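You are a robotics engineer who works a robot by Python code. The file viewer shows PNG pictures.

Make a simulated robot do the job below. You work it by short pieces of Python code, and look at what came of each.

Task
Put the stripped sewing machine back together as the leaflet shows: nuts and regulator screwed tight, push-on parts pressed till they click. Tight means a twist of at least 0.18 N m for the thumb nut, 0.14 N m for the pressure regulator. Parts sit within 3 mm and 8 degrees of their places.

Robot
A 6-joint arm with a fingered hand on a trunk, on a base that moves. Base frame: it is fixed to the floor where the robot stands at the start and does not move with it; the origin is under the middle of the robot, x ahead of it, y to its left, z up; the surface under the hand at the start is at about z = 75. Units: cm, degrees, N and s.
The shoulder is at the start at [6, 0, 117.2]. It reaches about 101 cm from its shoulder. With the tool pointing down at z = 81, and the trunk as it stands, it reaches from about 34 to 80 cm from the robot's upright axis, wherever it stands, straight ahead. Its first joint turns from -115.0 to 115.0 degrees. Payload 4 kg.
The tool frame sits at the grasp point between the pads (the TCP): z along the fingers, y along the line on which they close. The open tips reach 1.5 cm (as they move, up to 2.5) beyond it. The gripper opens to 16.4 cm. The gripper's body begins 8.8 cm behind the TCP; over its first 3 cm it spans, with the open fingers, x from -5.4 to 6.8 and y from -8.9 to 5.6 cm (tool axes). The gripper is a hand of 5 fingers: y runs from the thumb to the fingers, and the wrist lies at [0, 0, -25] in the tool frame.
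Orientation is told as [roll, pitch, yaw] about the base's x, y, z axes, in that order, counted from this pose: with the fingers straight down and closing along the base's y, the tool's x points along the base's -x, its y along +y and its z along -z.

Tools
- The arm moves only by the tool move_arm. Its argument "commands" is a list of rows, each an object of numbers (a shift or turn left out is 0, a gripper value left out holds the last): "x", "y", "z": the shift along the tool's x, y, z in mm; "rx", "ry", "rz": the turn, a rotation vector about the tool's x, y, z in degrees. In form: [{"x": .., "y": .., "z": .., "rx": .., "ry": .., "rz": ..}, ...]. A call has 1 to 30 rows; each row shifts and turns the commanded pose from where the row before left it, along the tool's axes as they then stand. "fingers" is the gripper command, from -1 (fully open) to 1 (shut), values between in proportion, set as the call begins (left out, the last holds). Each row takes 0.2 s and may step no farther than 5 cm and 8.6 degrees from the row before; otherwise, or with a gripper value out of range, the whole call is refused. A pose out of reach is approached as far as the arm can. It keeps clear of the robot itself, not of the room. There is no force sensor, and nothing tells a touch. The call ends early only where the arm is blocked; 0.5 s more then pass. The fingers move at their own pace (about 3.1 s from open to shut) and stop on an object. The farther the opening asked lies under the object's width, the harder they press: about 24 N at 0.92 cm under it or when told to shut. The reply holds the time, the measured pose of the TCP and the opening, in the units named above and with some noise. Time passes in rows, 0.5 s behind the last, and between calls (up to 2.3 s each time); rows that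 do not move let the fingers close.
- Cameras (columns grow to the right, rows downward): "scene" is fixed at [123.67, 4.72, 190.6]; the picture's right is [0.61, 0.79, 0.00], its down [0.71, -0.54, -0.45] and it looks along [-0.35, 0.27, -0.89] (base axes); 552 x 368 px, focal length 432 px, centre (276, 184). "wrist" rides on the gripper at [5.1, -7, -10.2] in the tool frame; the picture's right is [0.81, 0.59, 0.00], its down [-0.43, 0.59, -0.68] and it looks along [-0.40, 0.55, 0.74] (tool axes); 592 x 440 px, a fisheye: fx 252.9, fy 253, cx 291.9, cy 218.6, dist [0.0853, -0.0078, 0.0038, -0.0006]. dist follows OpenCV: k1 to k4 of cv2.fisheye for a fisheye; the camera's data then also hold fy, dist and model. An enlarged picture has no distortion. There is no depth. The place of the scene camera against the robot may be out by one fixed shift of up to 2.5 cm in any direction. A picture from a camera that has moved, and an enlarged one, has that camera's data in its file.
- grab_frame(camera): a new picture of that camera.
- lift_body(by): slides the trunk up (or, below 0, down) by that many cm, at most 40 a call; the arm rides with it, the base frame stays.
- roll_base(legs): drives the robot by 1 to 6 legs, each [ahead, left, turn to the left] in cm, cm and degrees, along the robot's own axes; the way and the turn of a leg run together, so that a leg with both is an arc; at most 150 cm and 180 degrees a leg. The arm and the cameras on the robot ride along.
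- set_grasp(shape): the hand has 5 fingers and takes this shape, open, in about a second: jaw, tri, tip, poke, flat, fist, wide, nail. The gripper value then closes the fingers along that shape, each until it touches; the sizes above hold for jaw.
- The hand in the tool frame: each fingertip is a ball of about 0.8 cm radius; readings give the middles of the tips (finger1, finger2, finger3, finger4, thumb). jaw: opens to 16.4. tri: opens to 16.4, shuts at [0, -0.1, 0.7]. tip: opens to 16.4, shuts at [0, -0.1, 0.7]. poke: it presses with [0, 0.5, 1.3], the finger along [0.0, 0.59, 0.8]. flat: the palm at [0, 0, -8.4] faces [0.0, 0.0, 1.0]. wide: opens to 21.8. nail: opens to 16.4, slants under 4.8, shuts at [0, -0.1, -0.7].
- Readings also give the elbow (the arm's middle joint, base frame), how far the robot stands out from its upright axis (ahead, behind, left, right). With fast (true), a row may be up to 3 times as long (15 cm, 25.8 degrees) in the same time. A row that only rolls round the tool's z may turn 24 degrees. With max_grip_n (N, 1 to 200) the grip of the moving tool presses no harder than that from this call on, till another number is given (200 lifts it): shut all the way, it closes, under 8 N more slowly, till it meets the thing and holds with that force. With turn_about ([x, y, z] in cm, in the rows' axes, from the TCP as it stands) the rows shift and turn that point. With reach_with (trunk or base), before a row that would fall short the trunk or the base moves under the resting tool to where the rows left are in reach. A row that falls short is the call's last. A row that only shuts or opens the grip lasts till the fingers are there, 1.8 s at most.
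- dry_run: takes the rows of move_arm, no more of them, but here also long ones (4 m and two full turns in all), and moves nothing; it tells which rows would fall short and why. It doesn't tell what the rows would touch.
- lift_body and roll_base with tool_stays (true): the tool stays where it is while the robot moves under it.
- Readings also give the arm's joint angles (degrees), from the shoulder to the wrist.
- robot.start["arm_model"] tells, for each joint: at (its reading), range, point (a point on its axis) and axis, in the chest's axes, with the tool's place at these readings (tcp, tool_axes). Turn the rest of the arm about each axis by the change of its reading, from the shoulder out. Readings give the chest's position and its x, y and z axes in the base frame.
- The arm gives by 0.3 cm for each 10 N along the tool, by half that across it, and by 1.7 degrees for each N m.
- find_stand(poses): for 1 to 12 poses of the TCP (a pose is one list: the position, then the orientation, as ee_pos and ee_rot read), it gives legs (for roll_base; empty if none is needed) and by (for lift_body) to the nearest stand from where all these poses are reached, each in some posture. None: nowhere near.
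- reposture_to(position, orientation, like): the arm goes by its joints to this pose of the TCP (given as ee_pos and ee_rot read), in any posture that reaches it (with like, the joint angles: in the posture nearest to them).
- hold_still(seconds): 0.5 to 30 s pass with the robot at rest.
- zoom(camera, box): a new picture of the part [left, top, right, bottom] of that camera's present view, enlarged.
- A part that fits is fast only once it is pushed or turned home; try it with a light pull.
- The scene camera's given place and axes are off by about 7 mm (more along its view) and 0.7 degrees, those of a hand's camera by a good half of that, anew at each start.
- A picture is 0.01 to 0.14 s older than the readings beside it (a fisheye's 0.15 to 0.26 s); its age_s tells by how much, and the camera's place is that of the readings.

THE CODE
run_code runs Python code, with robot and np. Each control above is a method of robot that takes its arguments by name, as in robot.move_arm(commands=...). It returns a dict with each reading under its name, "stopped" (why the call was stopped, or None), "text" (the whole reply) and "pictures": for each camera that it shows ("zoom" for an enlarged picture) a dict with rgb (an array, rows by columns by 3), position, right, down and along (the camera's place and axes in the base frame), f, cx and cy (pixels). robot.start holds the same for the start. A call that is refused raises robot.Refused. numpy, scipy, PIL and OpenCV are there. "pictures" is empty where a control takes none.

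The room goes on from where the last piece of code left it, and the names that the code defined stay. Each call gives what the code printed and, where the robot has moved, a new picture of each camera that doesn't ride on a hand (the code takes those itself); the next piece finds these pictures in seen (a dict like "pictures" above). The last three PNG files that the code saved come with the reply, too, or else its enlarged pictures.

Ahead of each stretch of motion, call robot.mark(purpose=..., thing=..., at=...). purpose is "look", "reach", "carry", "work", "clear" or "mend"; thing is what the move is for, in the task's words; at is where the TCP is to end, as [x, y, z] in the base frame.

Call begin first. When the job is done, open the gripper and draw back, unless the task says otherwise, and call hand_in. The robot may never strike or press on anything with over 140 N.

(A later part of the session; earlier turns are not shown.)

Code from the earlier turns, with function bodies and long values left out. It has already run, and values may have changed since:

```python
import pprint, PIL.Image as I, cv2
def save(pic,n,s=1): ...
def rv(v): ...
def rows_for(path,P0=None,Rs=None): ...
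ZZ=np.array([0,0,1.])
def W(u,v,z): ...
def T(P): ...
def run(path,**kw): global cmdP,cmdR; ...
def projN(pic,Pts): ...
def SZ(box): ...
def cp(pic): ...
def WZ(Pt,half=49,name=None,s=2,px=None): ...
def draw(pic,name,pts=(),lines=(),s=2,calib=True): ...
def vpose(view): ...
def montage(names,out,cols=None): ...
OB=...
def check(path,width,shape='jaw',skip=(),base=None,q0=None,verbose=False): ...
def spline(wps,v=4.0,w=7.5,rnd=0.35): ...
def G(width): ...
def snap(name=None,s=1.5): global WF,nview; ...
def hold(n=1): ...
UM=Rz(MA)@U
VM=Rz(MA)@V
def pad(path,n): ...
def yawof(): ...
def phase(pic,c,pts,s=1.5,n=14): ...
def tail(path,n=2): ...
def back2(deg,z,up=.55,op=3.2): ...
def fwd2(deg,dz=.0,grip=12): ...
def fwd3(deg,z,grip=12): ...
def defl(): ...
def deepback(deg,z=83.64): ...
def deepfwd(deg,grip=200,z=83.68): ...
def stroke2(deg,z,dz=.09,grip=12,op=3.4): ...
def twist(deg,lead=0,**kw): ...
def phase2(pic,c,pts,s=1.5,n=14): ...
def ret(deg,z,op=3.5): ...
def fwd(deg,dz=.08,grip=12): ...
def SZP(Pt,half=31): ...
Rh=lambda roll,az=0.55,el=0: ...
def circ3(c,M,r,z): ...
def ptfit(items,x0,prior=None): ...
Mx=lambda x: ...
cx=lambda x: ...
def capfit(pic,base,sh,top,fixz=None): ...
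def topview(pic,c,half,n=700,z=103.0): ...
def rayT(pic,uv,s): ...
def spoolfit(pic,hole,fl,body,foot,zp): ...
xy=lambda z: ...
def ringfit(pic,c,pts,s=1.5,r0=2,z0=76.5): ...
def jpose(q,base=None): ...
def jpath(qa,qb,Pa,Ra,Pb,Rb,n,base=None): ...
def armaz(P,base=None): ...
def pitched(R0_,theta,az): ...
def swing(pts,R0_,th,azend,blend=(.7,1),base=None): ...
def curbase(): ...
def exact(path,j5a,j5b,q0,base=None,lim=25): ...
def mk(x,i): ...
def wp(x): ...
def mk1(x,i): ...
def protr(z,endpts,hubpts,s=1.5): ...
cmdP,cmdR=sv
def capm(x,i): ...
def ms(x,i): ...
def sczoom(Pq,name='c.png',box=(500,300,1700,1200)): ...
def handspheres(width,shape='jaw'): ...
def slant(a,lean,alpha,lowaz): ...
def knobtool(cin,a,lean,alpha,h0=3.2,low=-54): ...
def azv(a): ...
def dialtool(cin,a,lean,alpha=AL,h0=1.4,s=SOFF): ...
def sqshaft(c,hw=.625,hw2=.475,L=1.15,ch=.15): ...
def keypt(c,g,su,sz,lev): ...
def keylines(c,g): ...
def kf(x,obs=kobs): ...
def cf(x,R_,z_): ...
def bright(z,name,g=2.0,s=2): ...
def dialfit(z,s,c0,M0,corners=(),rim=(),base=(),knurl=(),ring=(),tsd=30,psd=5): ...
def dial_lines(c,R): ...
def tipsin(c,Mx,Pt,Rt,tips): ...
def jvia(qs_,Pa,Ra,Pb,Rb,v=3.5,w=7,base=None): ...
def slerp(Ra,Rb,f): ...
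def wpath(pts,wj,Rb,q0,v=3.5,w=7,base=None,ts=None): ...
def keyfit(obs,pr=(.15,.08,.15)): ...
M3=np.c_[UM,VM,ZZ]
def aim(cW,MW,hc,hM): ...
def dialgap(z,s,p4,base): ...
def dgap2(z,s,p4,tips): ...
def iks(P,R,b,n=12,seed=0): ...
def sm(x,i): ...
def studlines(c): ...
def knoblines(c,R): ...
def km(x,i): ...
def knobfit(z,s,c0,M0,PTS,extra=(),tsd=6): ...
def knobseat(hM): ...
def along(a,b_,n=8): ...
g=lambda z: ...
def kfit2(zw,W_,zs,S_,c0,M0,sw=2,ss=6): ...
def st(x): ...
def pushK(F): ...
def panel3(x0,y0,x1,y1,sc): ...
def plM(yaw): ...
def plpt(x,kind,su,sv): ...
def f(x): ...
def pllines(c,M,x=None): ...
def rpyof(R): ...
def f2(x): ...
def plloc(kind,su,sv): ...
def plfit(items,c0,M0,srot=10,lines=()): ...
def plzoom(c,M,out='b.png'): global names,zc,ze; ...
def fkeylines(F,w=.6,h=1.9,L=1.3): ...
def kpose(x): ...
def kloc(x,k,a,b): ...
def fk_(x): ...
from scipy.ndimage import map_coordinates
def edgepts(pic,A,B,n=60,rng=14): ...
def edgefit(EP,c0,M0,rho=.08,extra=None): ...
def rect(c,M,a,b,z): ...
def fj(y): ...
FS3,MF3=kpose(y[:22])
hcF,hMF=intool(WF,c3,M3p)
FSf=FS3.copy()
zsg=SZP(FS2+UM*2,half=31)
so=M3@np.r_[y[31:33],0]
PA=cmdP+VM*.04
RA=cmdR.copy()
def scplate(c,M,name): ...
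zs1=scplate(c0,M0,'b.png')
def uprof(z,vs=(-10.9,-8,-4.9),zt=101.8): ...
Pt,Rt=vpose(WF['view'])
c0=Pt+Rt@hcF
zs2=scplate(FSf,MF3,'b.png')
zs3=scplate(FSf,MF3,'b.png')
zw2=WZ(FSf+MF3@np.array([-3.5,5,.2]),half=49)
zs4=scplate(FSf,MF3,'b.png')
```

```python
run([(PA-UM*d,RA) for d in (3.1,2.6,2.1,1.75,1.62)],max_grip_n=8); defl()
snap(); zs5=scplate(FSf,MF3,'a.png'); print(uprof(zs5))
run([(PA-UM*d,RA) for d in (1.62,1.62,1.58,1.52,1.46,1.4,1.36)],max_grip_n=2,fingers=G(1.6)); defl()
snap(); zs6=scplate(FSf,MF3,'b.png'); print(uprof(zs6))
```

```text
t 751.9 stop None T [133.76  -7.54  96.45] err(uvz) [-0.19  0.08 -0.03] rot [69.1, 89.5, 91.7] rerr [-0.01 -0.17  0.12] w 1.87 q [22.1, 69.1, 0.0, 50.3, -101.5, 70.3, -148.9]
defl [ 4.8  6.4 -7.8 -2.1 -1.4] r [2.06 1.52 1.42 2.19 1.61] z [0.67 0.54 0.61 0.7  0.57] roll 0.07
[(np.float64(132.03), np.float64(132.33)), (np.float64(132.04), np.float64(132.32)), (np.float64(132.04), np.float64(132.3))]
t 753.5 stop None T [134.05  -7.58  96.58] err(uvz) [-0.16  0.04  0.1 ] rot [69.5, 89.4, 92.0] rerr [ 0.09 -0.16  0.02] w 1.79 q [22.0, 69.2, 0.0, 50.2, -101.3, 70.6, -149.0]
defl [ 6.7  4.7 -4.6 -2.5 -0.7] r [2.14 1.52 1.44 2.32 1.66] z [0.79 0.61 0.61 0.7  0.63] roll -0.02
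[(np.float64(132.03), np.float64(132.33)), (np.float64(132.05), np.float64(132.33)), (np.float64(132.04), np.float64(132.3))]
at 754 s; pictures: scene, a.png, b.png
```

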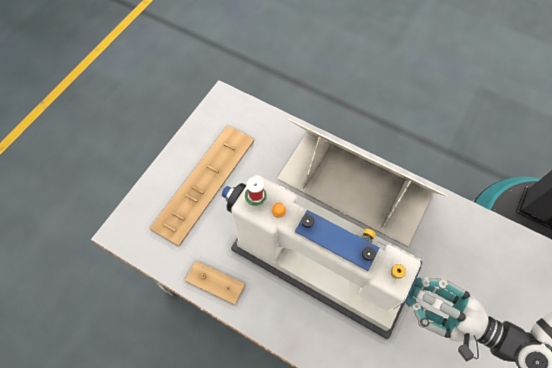

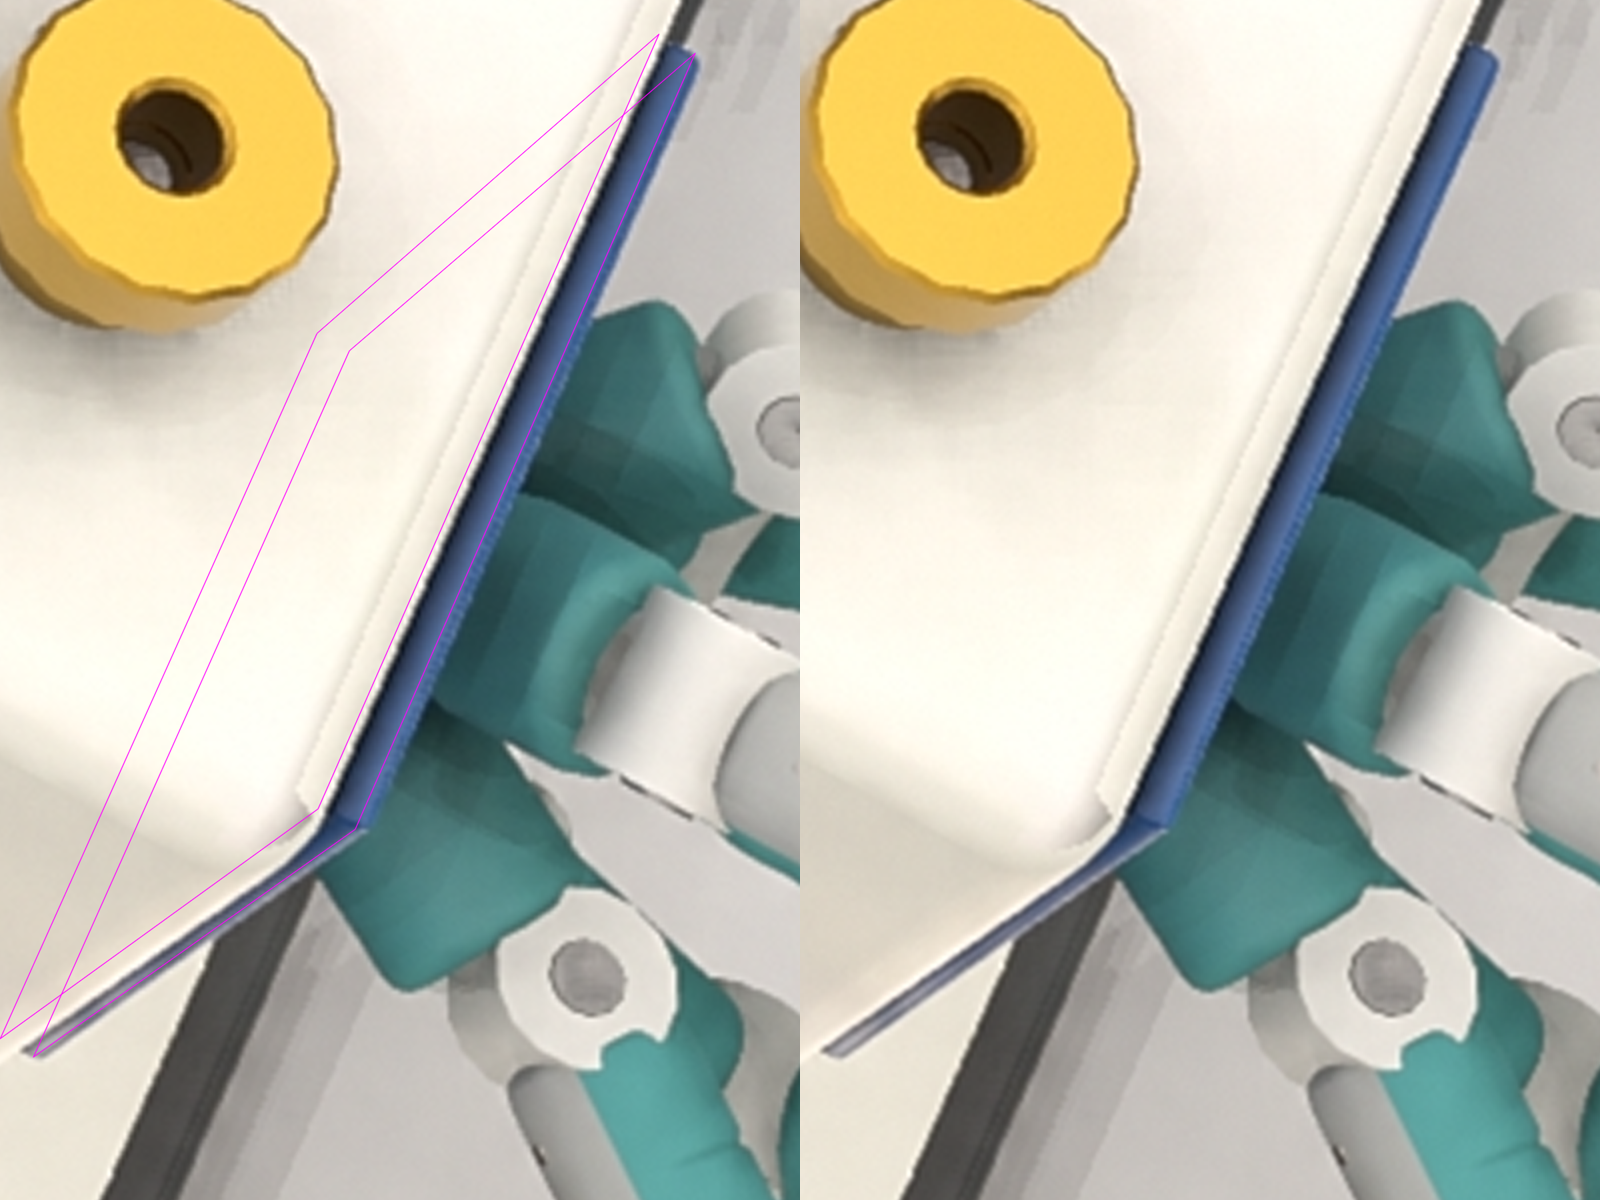

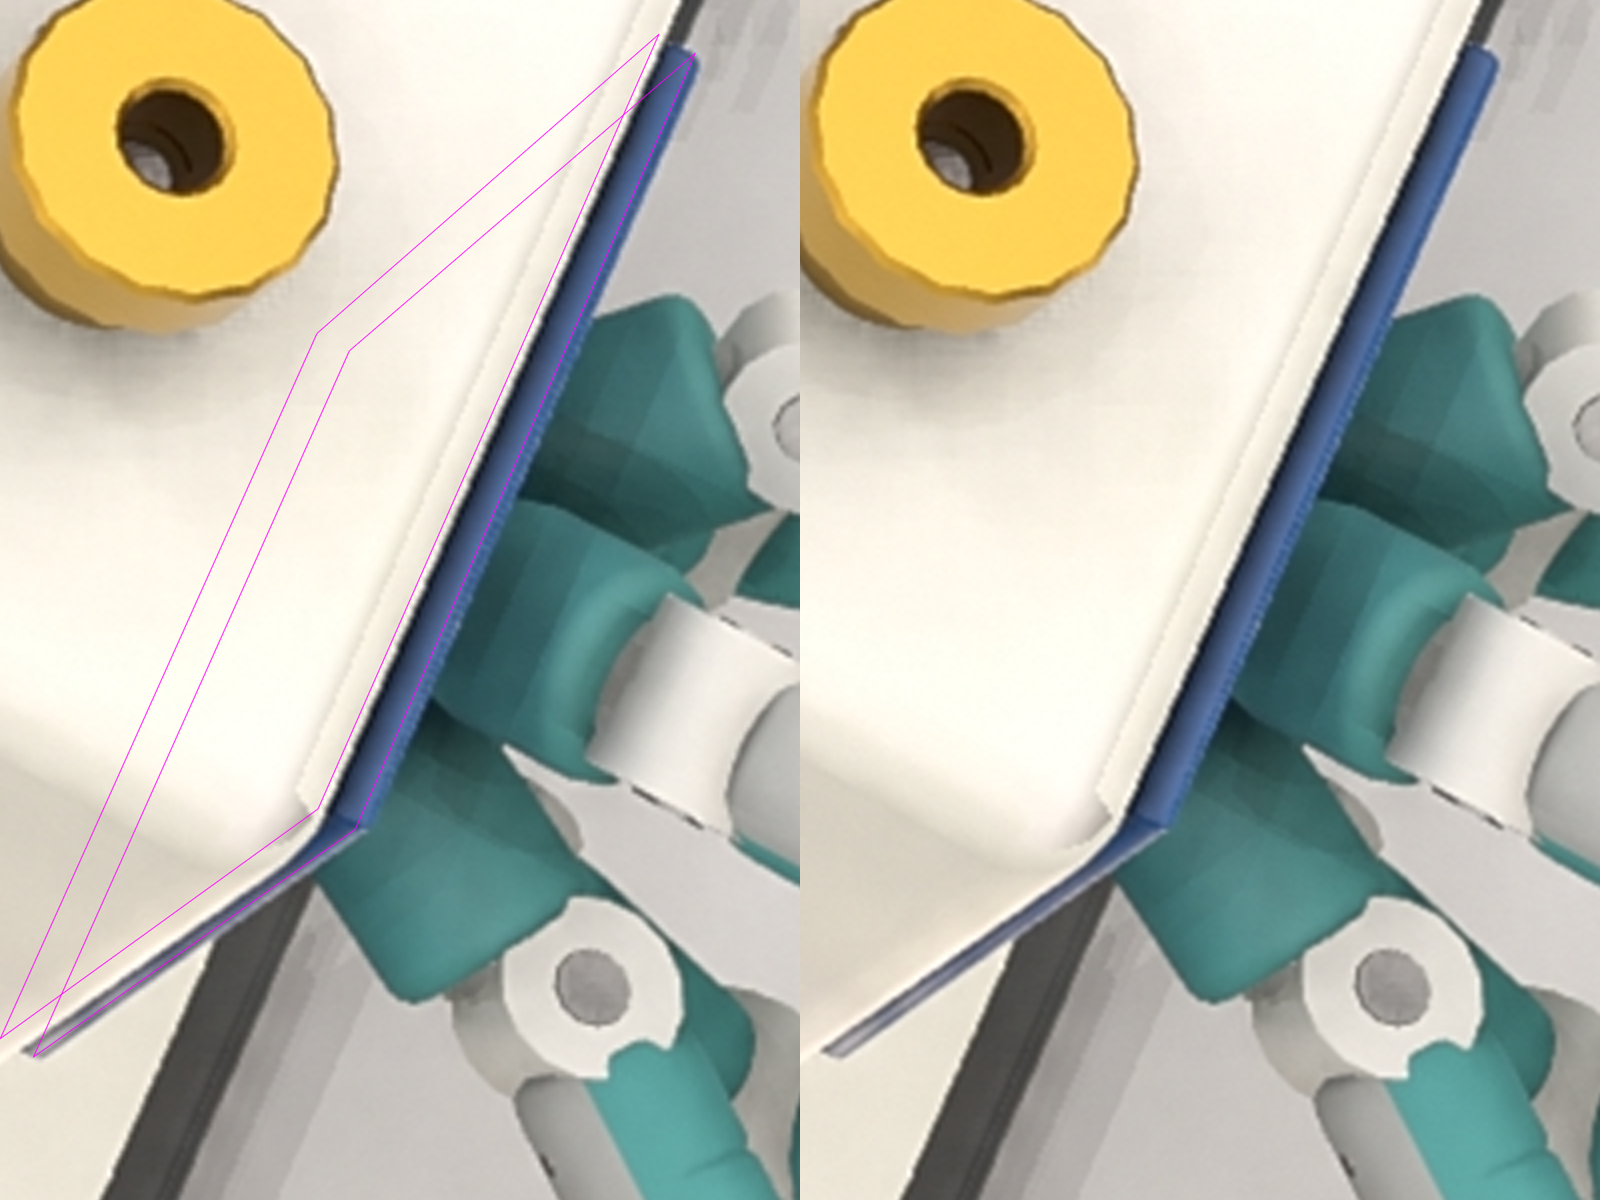

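```python
run([(PA-UM*d,RA) for d in (1.38,1.38,1.38,1.34,1.28,1.24,1.23)],max_grip_n=9,fingers=G(1.0)); defl()
snap(); zs7=scplate(FSf,MF3,'b.png'); print(uprof(zs7))
def shiftof(za,zb_,box):
    g=lambda z: cv2.cvtColor(z['rgb'].astype(np.uint8),cv2.COLOR_RGB2GRAY).astype(np.float32)
    x0,y0,x1,y1=box; M=np.eye(2,3,dtype=np.float32); M[0,2]=x0; M[1,2]=y0
    cc,M=cv2.findTransformECC(g(za)[y0:y1,x0:x1],g(zb_),M,cv2.MOTION_TRANSLATION); d=M[:,2]-[x0,y0]
    return round(float(d@[.87,.49])/26.4,3),round(float(d@[.41,-.9])/26.4,3),round(cc,3)
save(zs7,'a.png',2)
for n,z in [('1.25',zs1),('1.75',zs2),('2.92',zs3),('3.42',zs4),('1.62',zs5),('1.36',zs6),('1.23',zs7)]: print(n,shiftof(zs2,z,(470,150,545,300)),shiftof(zs2,z,(340,170,420,220)))
```

```text
t 755.3 stop None T [134.03  -7.58  96.57] err(uvz) [-0.31  0.04  0.09] rot [66.5, 89.5, 89.0] rerr [-0.01 -0.19  0.02] w 1.79 q [22.0, 69.0, 0.0, 50.5, -101.4, 70.5, -148.9]
defl [ 3.6 10.3 -4.8 -5.2  1.8] r [2.09 1.48 1.33 2.21 1.55] z [0.8  0.51 0.53 0.64 0.67] roll 0.08
[(np.float64(132.03), np.float64(132.33)), (np.float64(132.04), np.float64(132.32)), (np.float64(132.04), np.float64(132.3))]
1.25 (0.37, -0.044, 0.991) (0.366, -0.042, 0.995)
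1.75 (-0.001, 0.0, 1.0) (0.003, -0.002, 0.999)
2.92 (-0.175, -0.082, 0.995) (-0.16, -0.004, 0.988)
3.42 (-0.225, -0.13, 0.993) (-0.211, -0.024, 0.982)
1.62 (-0.051, -0.002, 0.997) (-0.043, 0.056, 0.994)
1.36 (0.102, -0.014, 0.994) (0.072, 0.064, 0.977)
1.23 (0.068, -0.025, 0.996) (0.067, 0.049, 0.993)
at 755 s; pictures: scene, b.png, a.png
```

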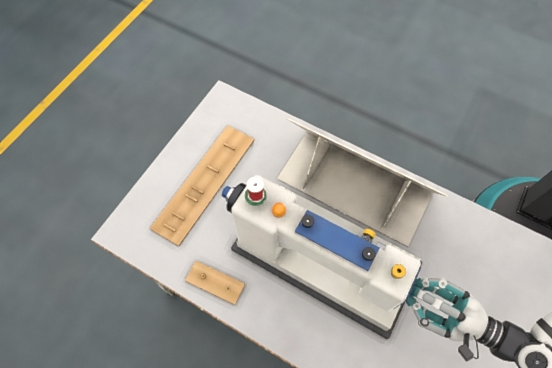

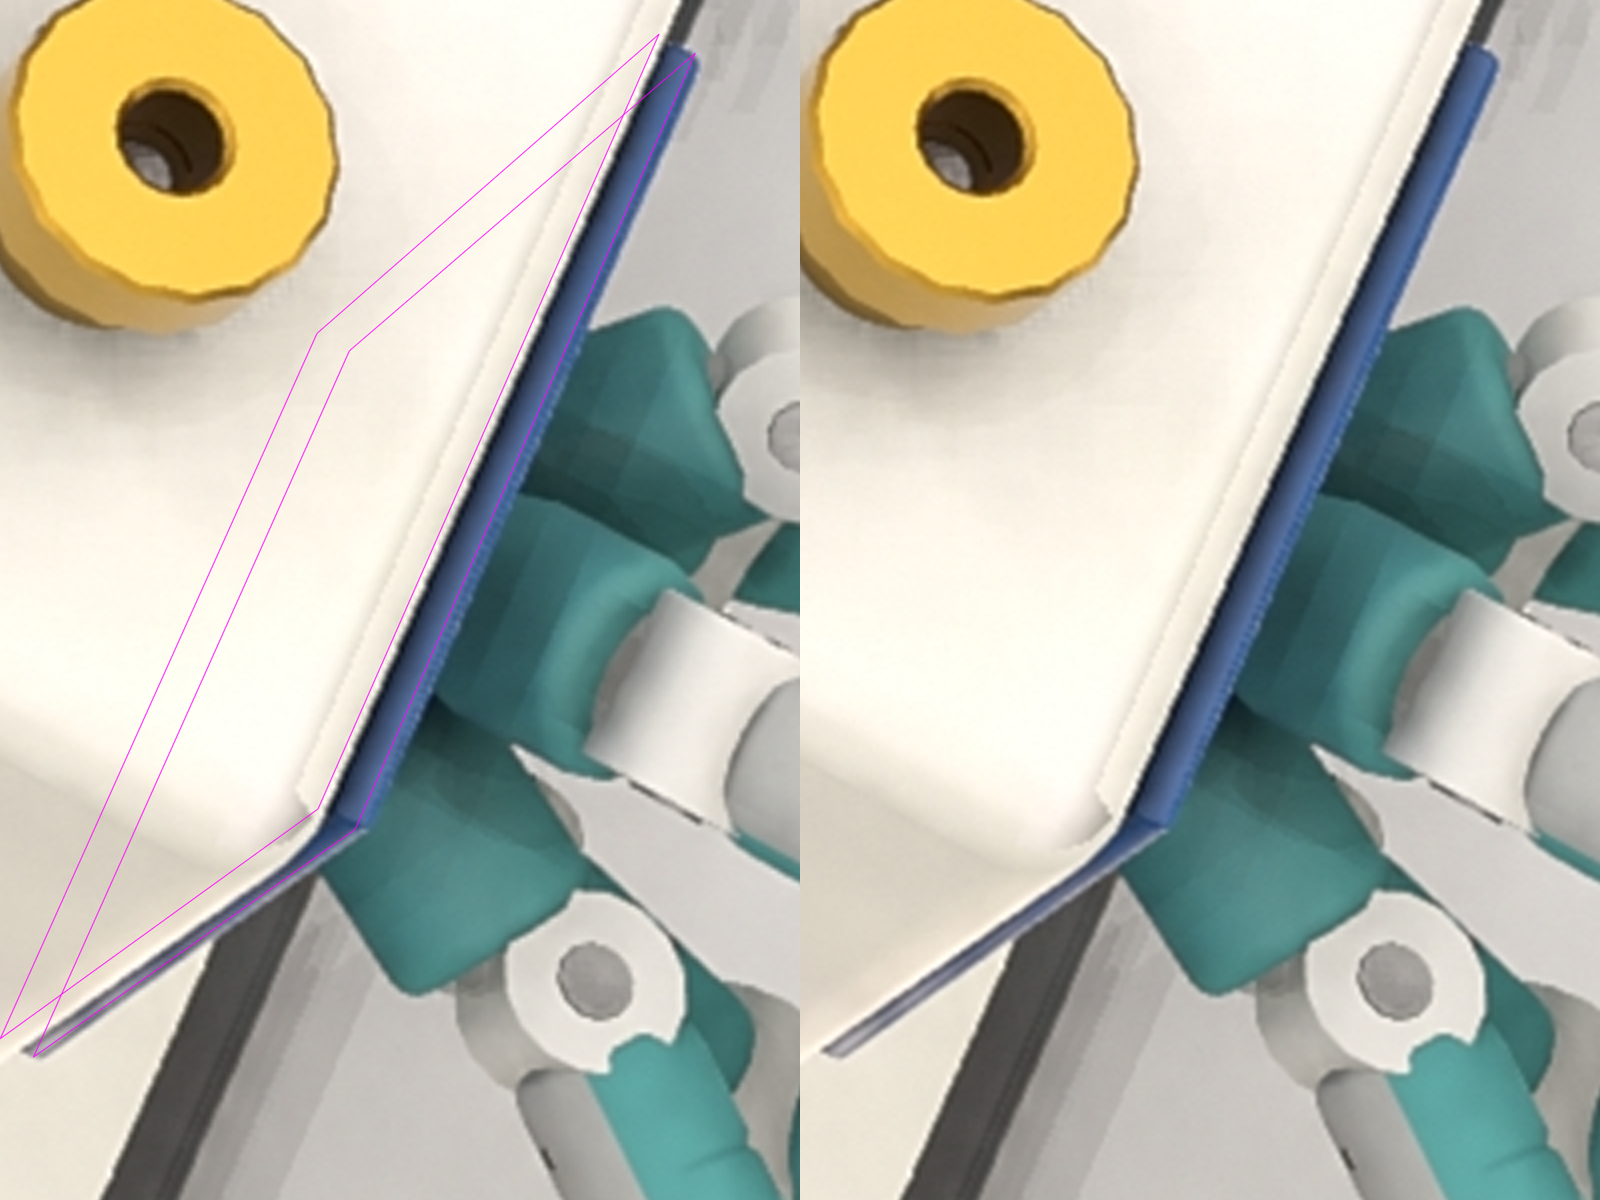

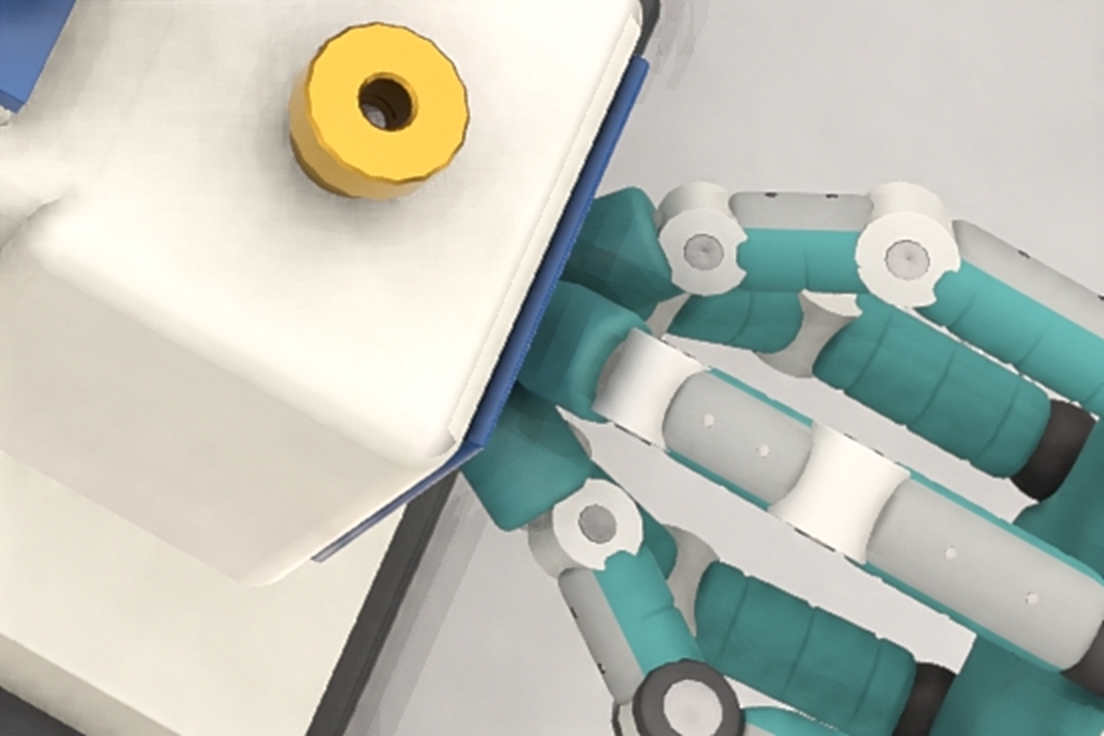

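```python
P0_=cmdP.copy(); OB['faceplate']=('box',FSf+UM*.25,M3,np.array([.2,3.9,5.5]),0); OB.pop('fkey',None)
Pe=W(144,2,103); Re=rv(ZZ*8)@RA
sp=spline([(P0_+UM*3+VM*.3+ZZ*.3,RA),(Pe,Re)],v=2.2,rnd=.5)
path=hold(2)+tail(sp)
path=pad(path,max(0,15-len(path)))
ws=np.minimum(1.9+np.arange(1,len(path)+1)*.2*5.3,16.4)
print([T(p) for p,_ in path]); check(path[2:],ws[2:],'jaw'); t=robot.dry_run(commands=rows_for(path))['text']; print(t)
if t.startswith('every'):
    robot.mark(purpose='clear',thing='face plate',at=[float(x) for x in Pe])
    run(path,fingers=-1,max_grip_n=200)
    snap('a.png'); zs8=scplate(FSf,MF3,'b.png'); print(uprof(zs8))
    zw3=WZ(FSf+UM*.5,half=80); draw(zw3,'c.png',lines=[rect(FSf,MF3,7.76,10.97,.44)],s=1.8)
```

```text
[array([134.34,  -7.62,  96.48]), array([134.34,  -7.62,  96.48]), array([135.32,  -7.51,  96.58]), array([137.15,  -6.99,  96.97]), array([138.43,  -5.76,  97.8 ]), array([139.45,  -4.35,  98.75]), array([140.46,  -2.94,  99.69]), array([141.47,  -1.53, 100.64]), array([142.48,  -0.12, 101.58]), array([143.49,   1.29, 102.53]), array([143.94,   1.92, 102.94]), array([143.99,   1.99, 102.99]), array([144.,   2., 103.]), array([144.,   2., 103.]), array([144.,   2., 103.])]
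ikerr 0.00 q end [  17.   39.    0.   98. -109.   73. -131.] j6 [72. 73.] maxstep 7.0 [(1.2, 'faceplate', 'nail'), (1.8, 'head', 'nail'), (5.4, 'reg', 'nail'), (5.8, 'foot', 'nail')]
every row is in reach
fingertips at the last pose, as now bent (base frame): [[132.6, 54.0, 105.0], [132.0, 55.8, 103.7], [131.9, 55.6, 102.3], [132.7, 54.1, 100.9], [133.4, 53.2, 103.0]]
t 761.3 stop None T [144.03   1.97 103.1 ] err(uvz) [ 0.03 -0.03  0.1 ] rot [82.0, 89.4, 112.3] rerr [ 0.07 -0.02 -0.18] w 16.36 q [17.6, 38.7, 0.0, 97.2, -109.2, 72.2, -131.7]
[(np.float64(132.03), np.float64(132.32)), (np.float64(132.04), np.float64(132.3)), (np.float64(132.04), np.float64(132.3))]
at 761 s; pictures: scene, a.png, b.png, c.png
```

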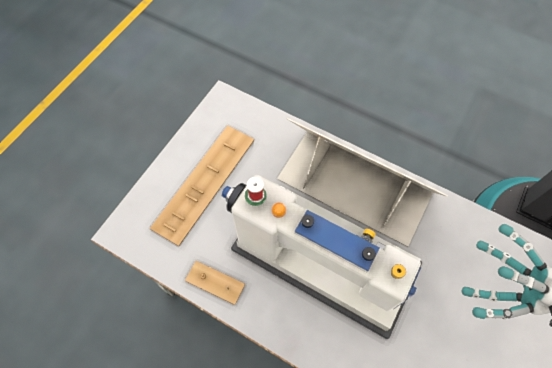

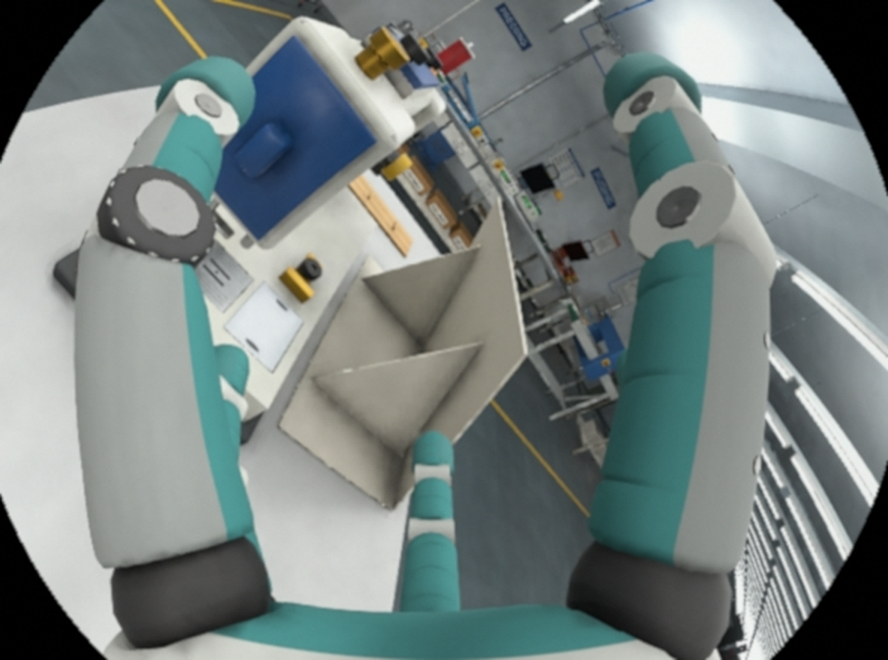

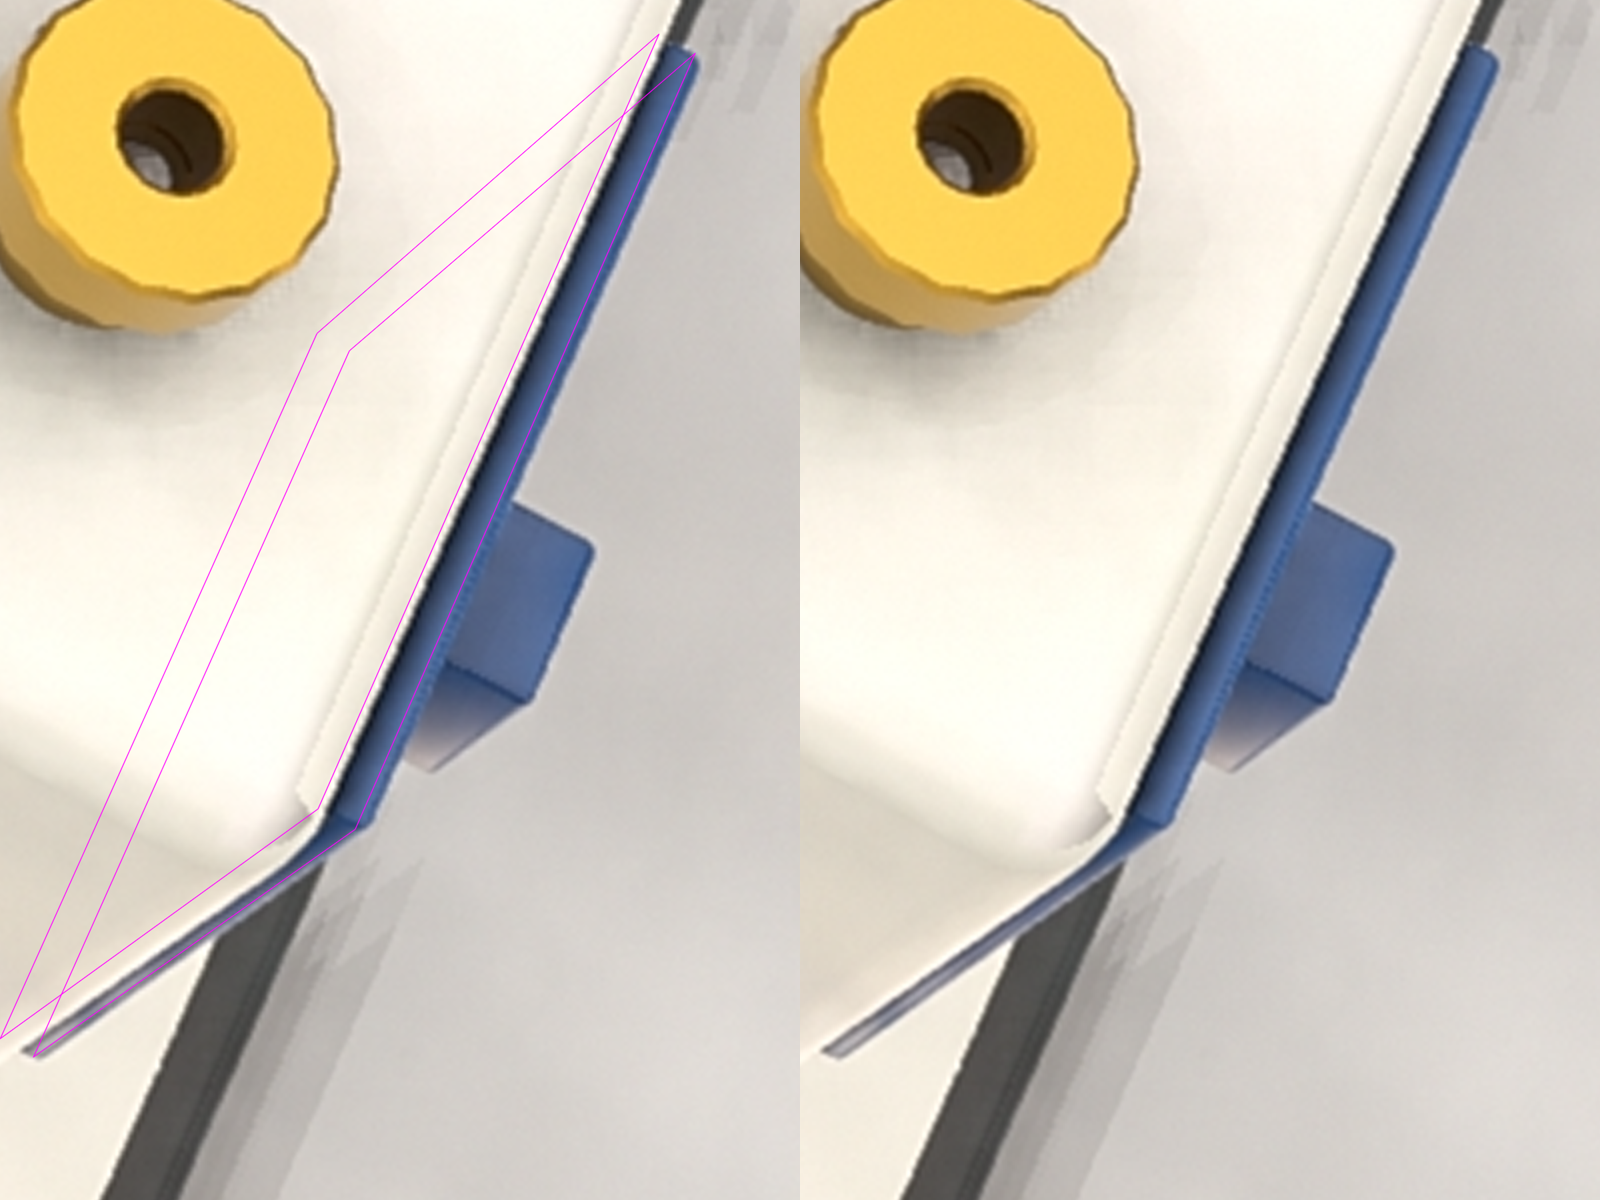

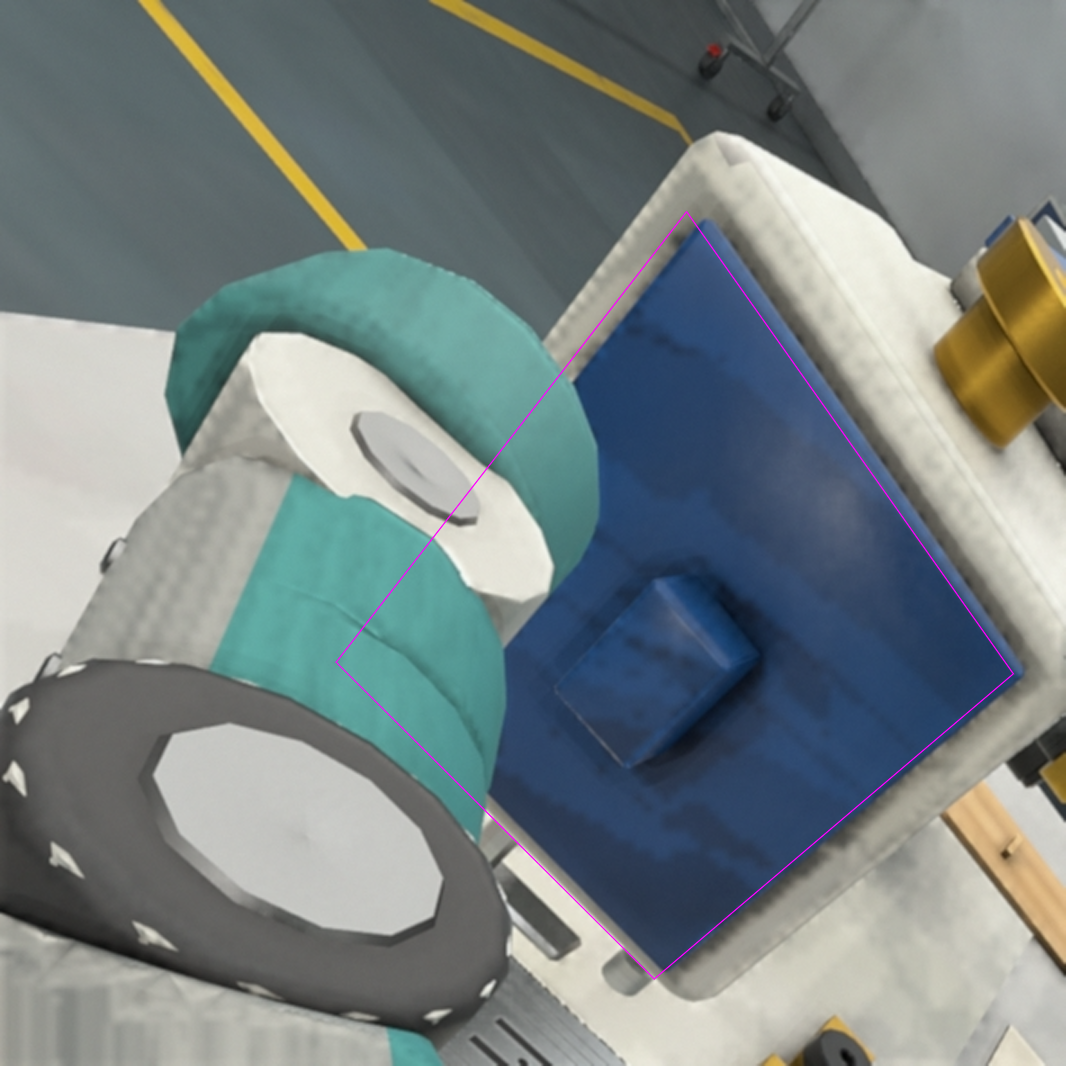

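```python
z1=SZ([205.,160.,325.,240.]); z2=SZ([315.,215.,435.,295.]); z3=SZ([130.,100.,460.,345.])
draw(z1,'t0.png',pts=['CA','CB'],s=1.6); draw(z2,'t1.png',pts=['CC','CD'],s=1.6); montage(['t0.png','t1.png'],'a.png',2)
save(z3,'b.png',2.4)
z4=WZ(W(125,-2,81.5),half=60); z5=WZ(W(120,-4,101),half=60); save(z4,'t0.png',1.5); save(z5,'t1.png',1.5); montage(['t0.png','t1.png'],'c.png',2)
```

```text
at 761 s; pictures: a.png, b.png, c.png
```

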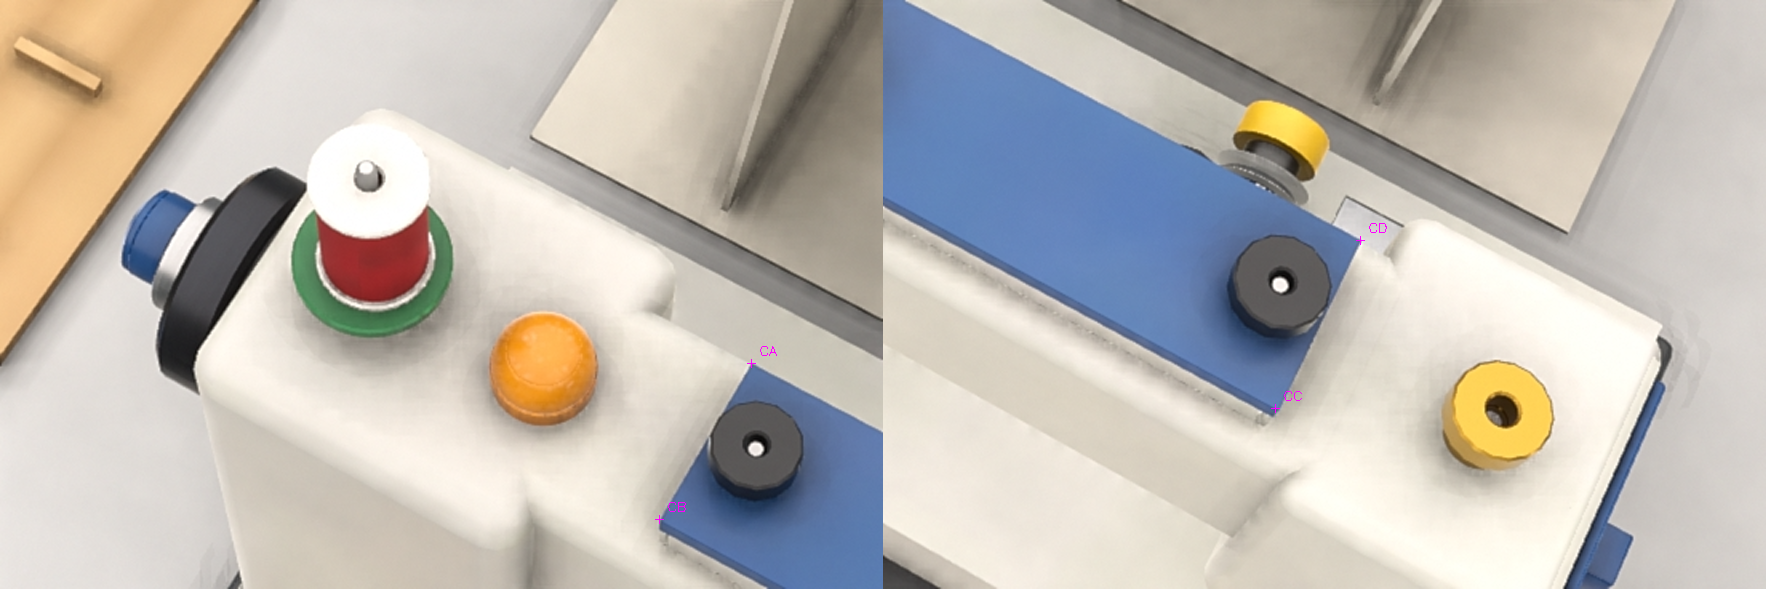

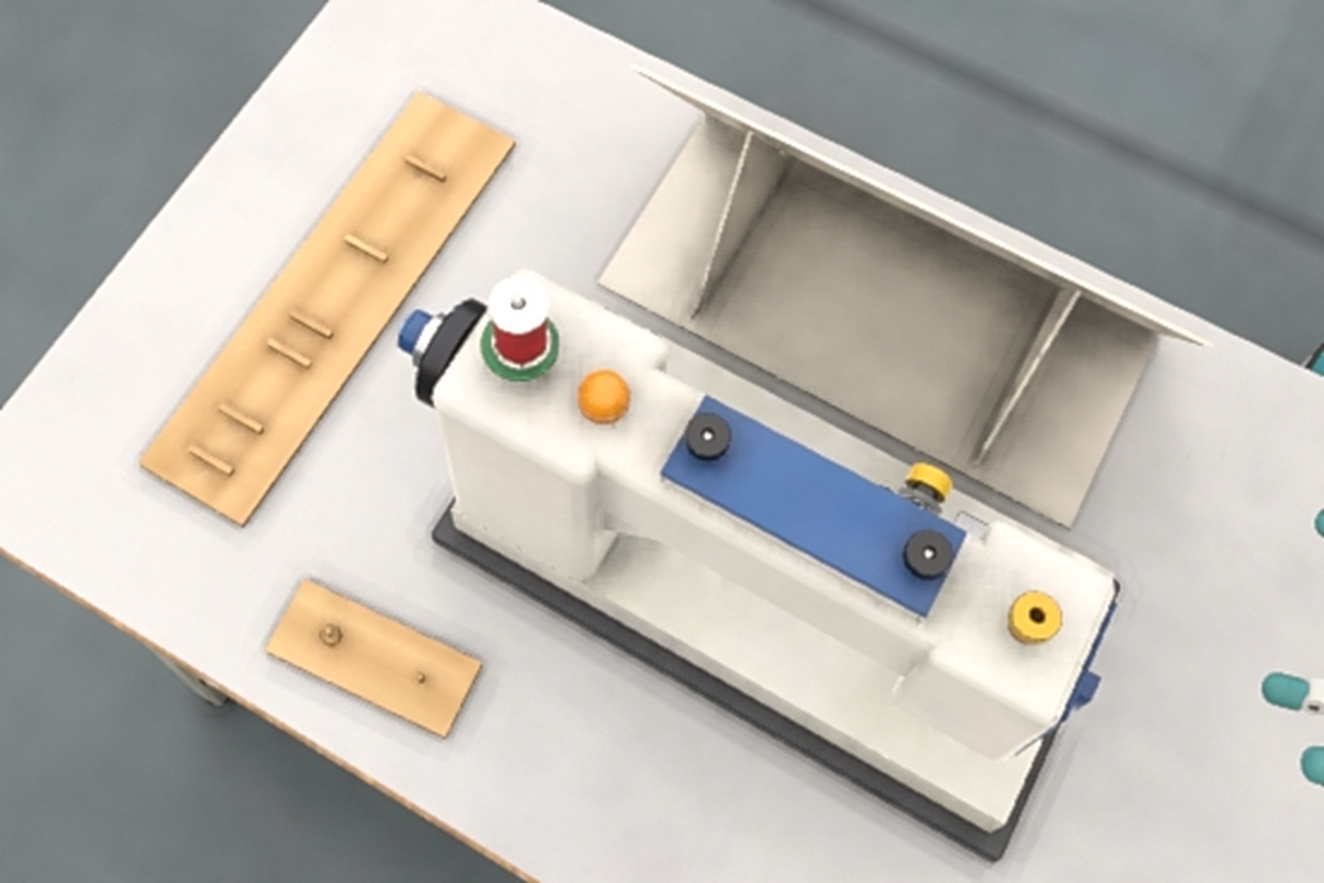

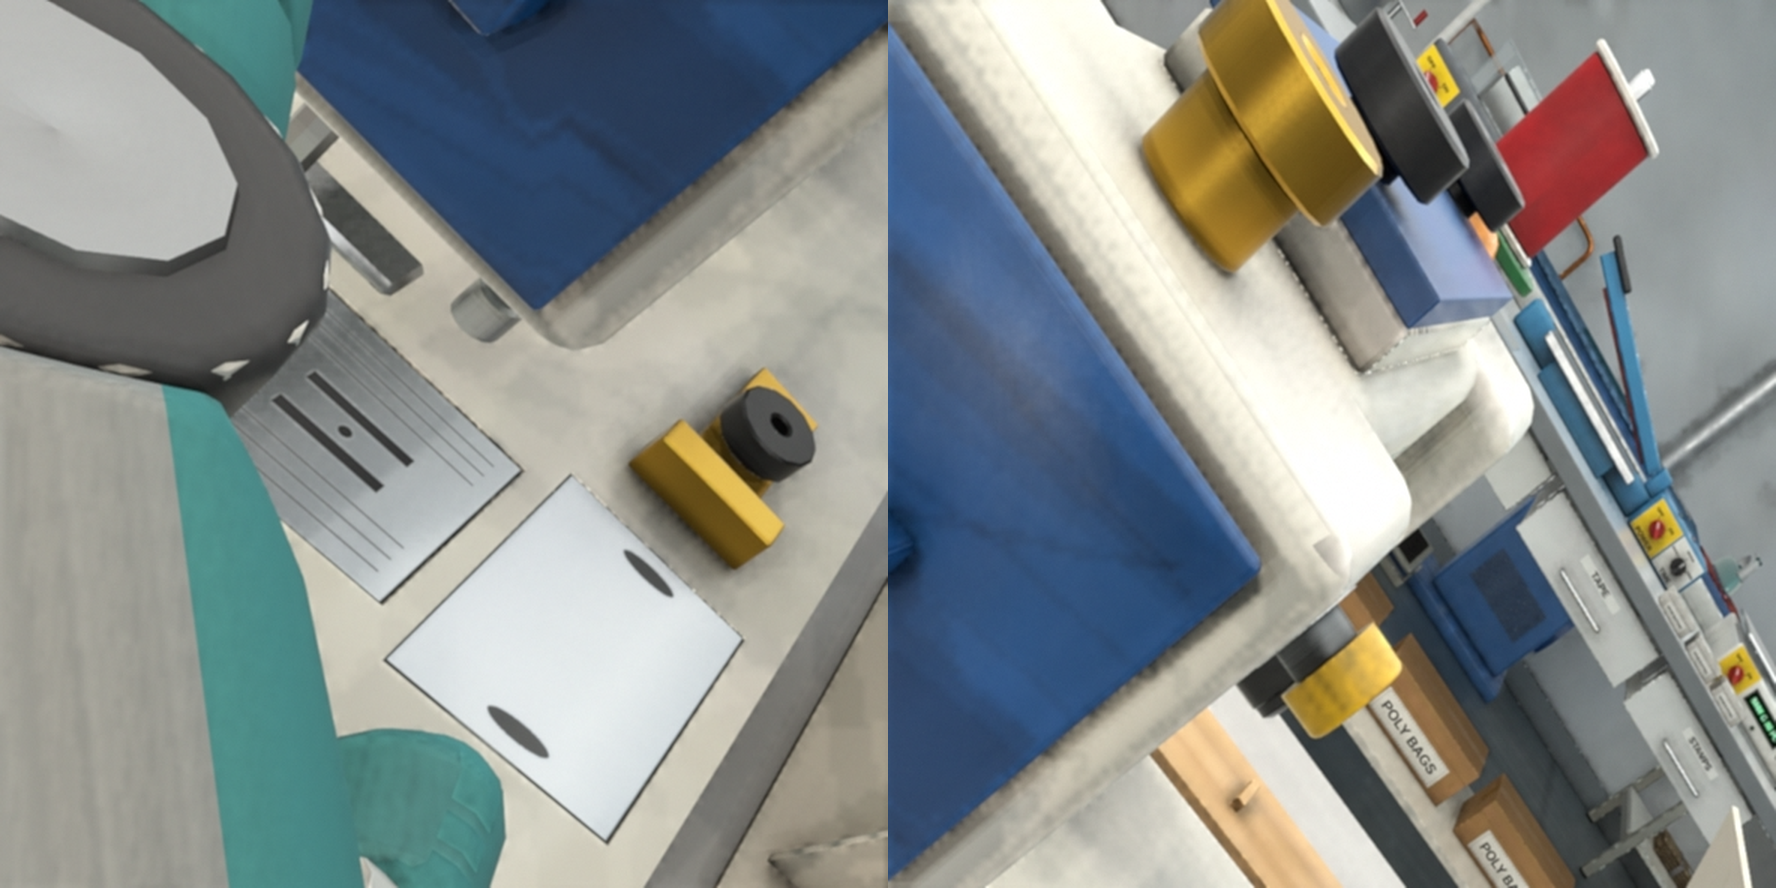

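Request:
hand_in()

```text
Handed in.
```

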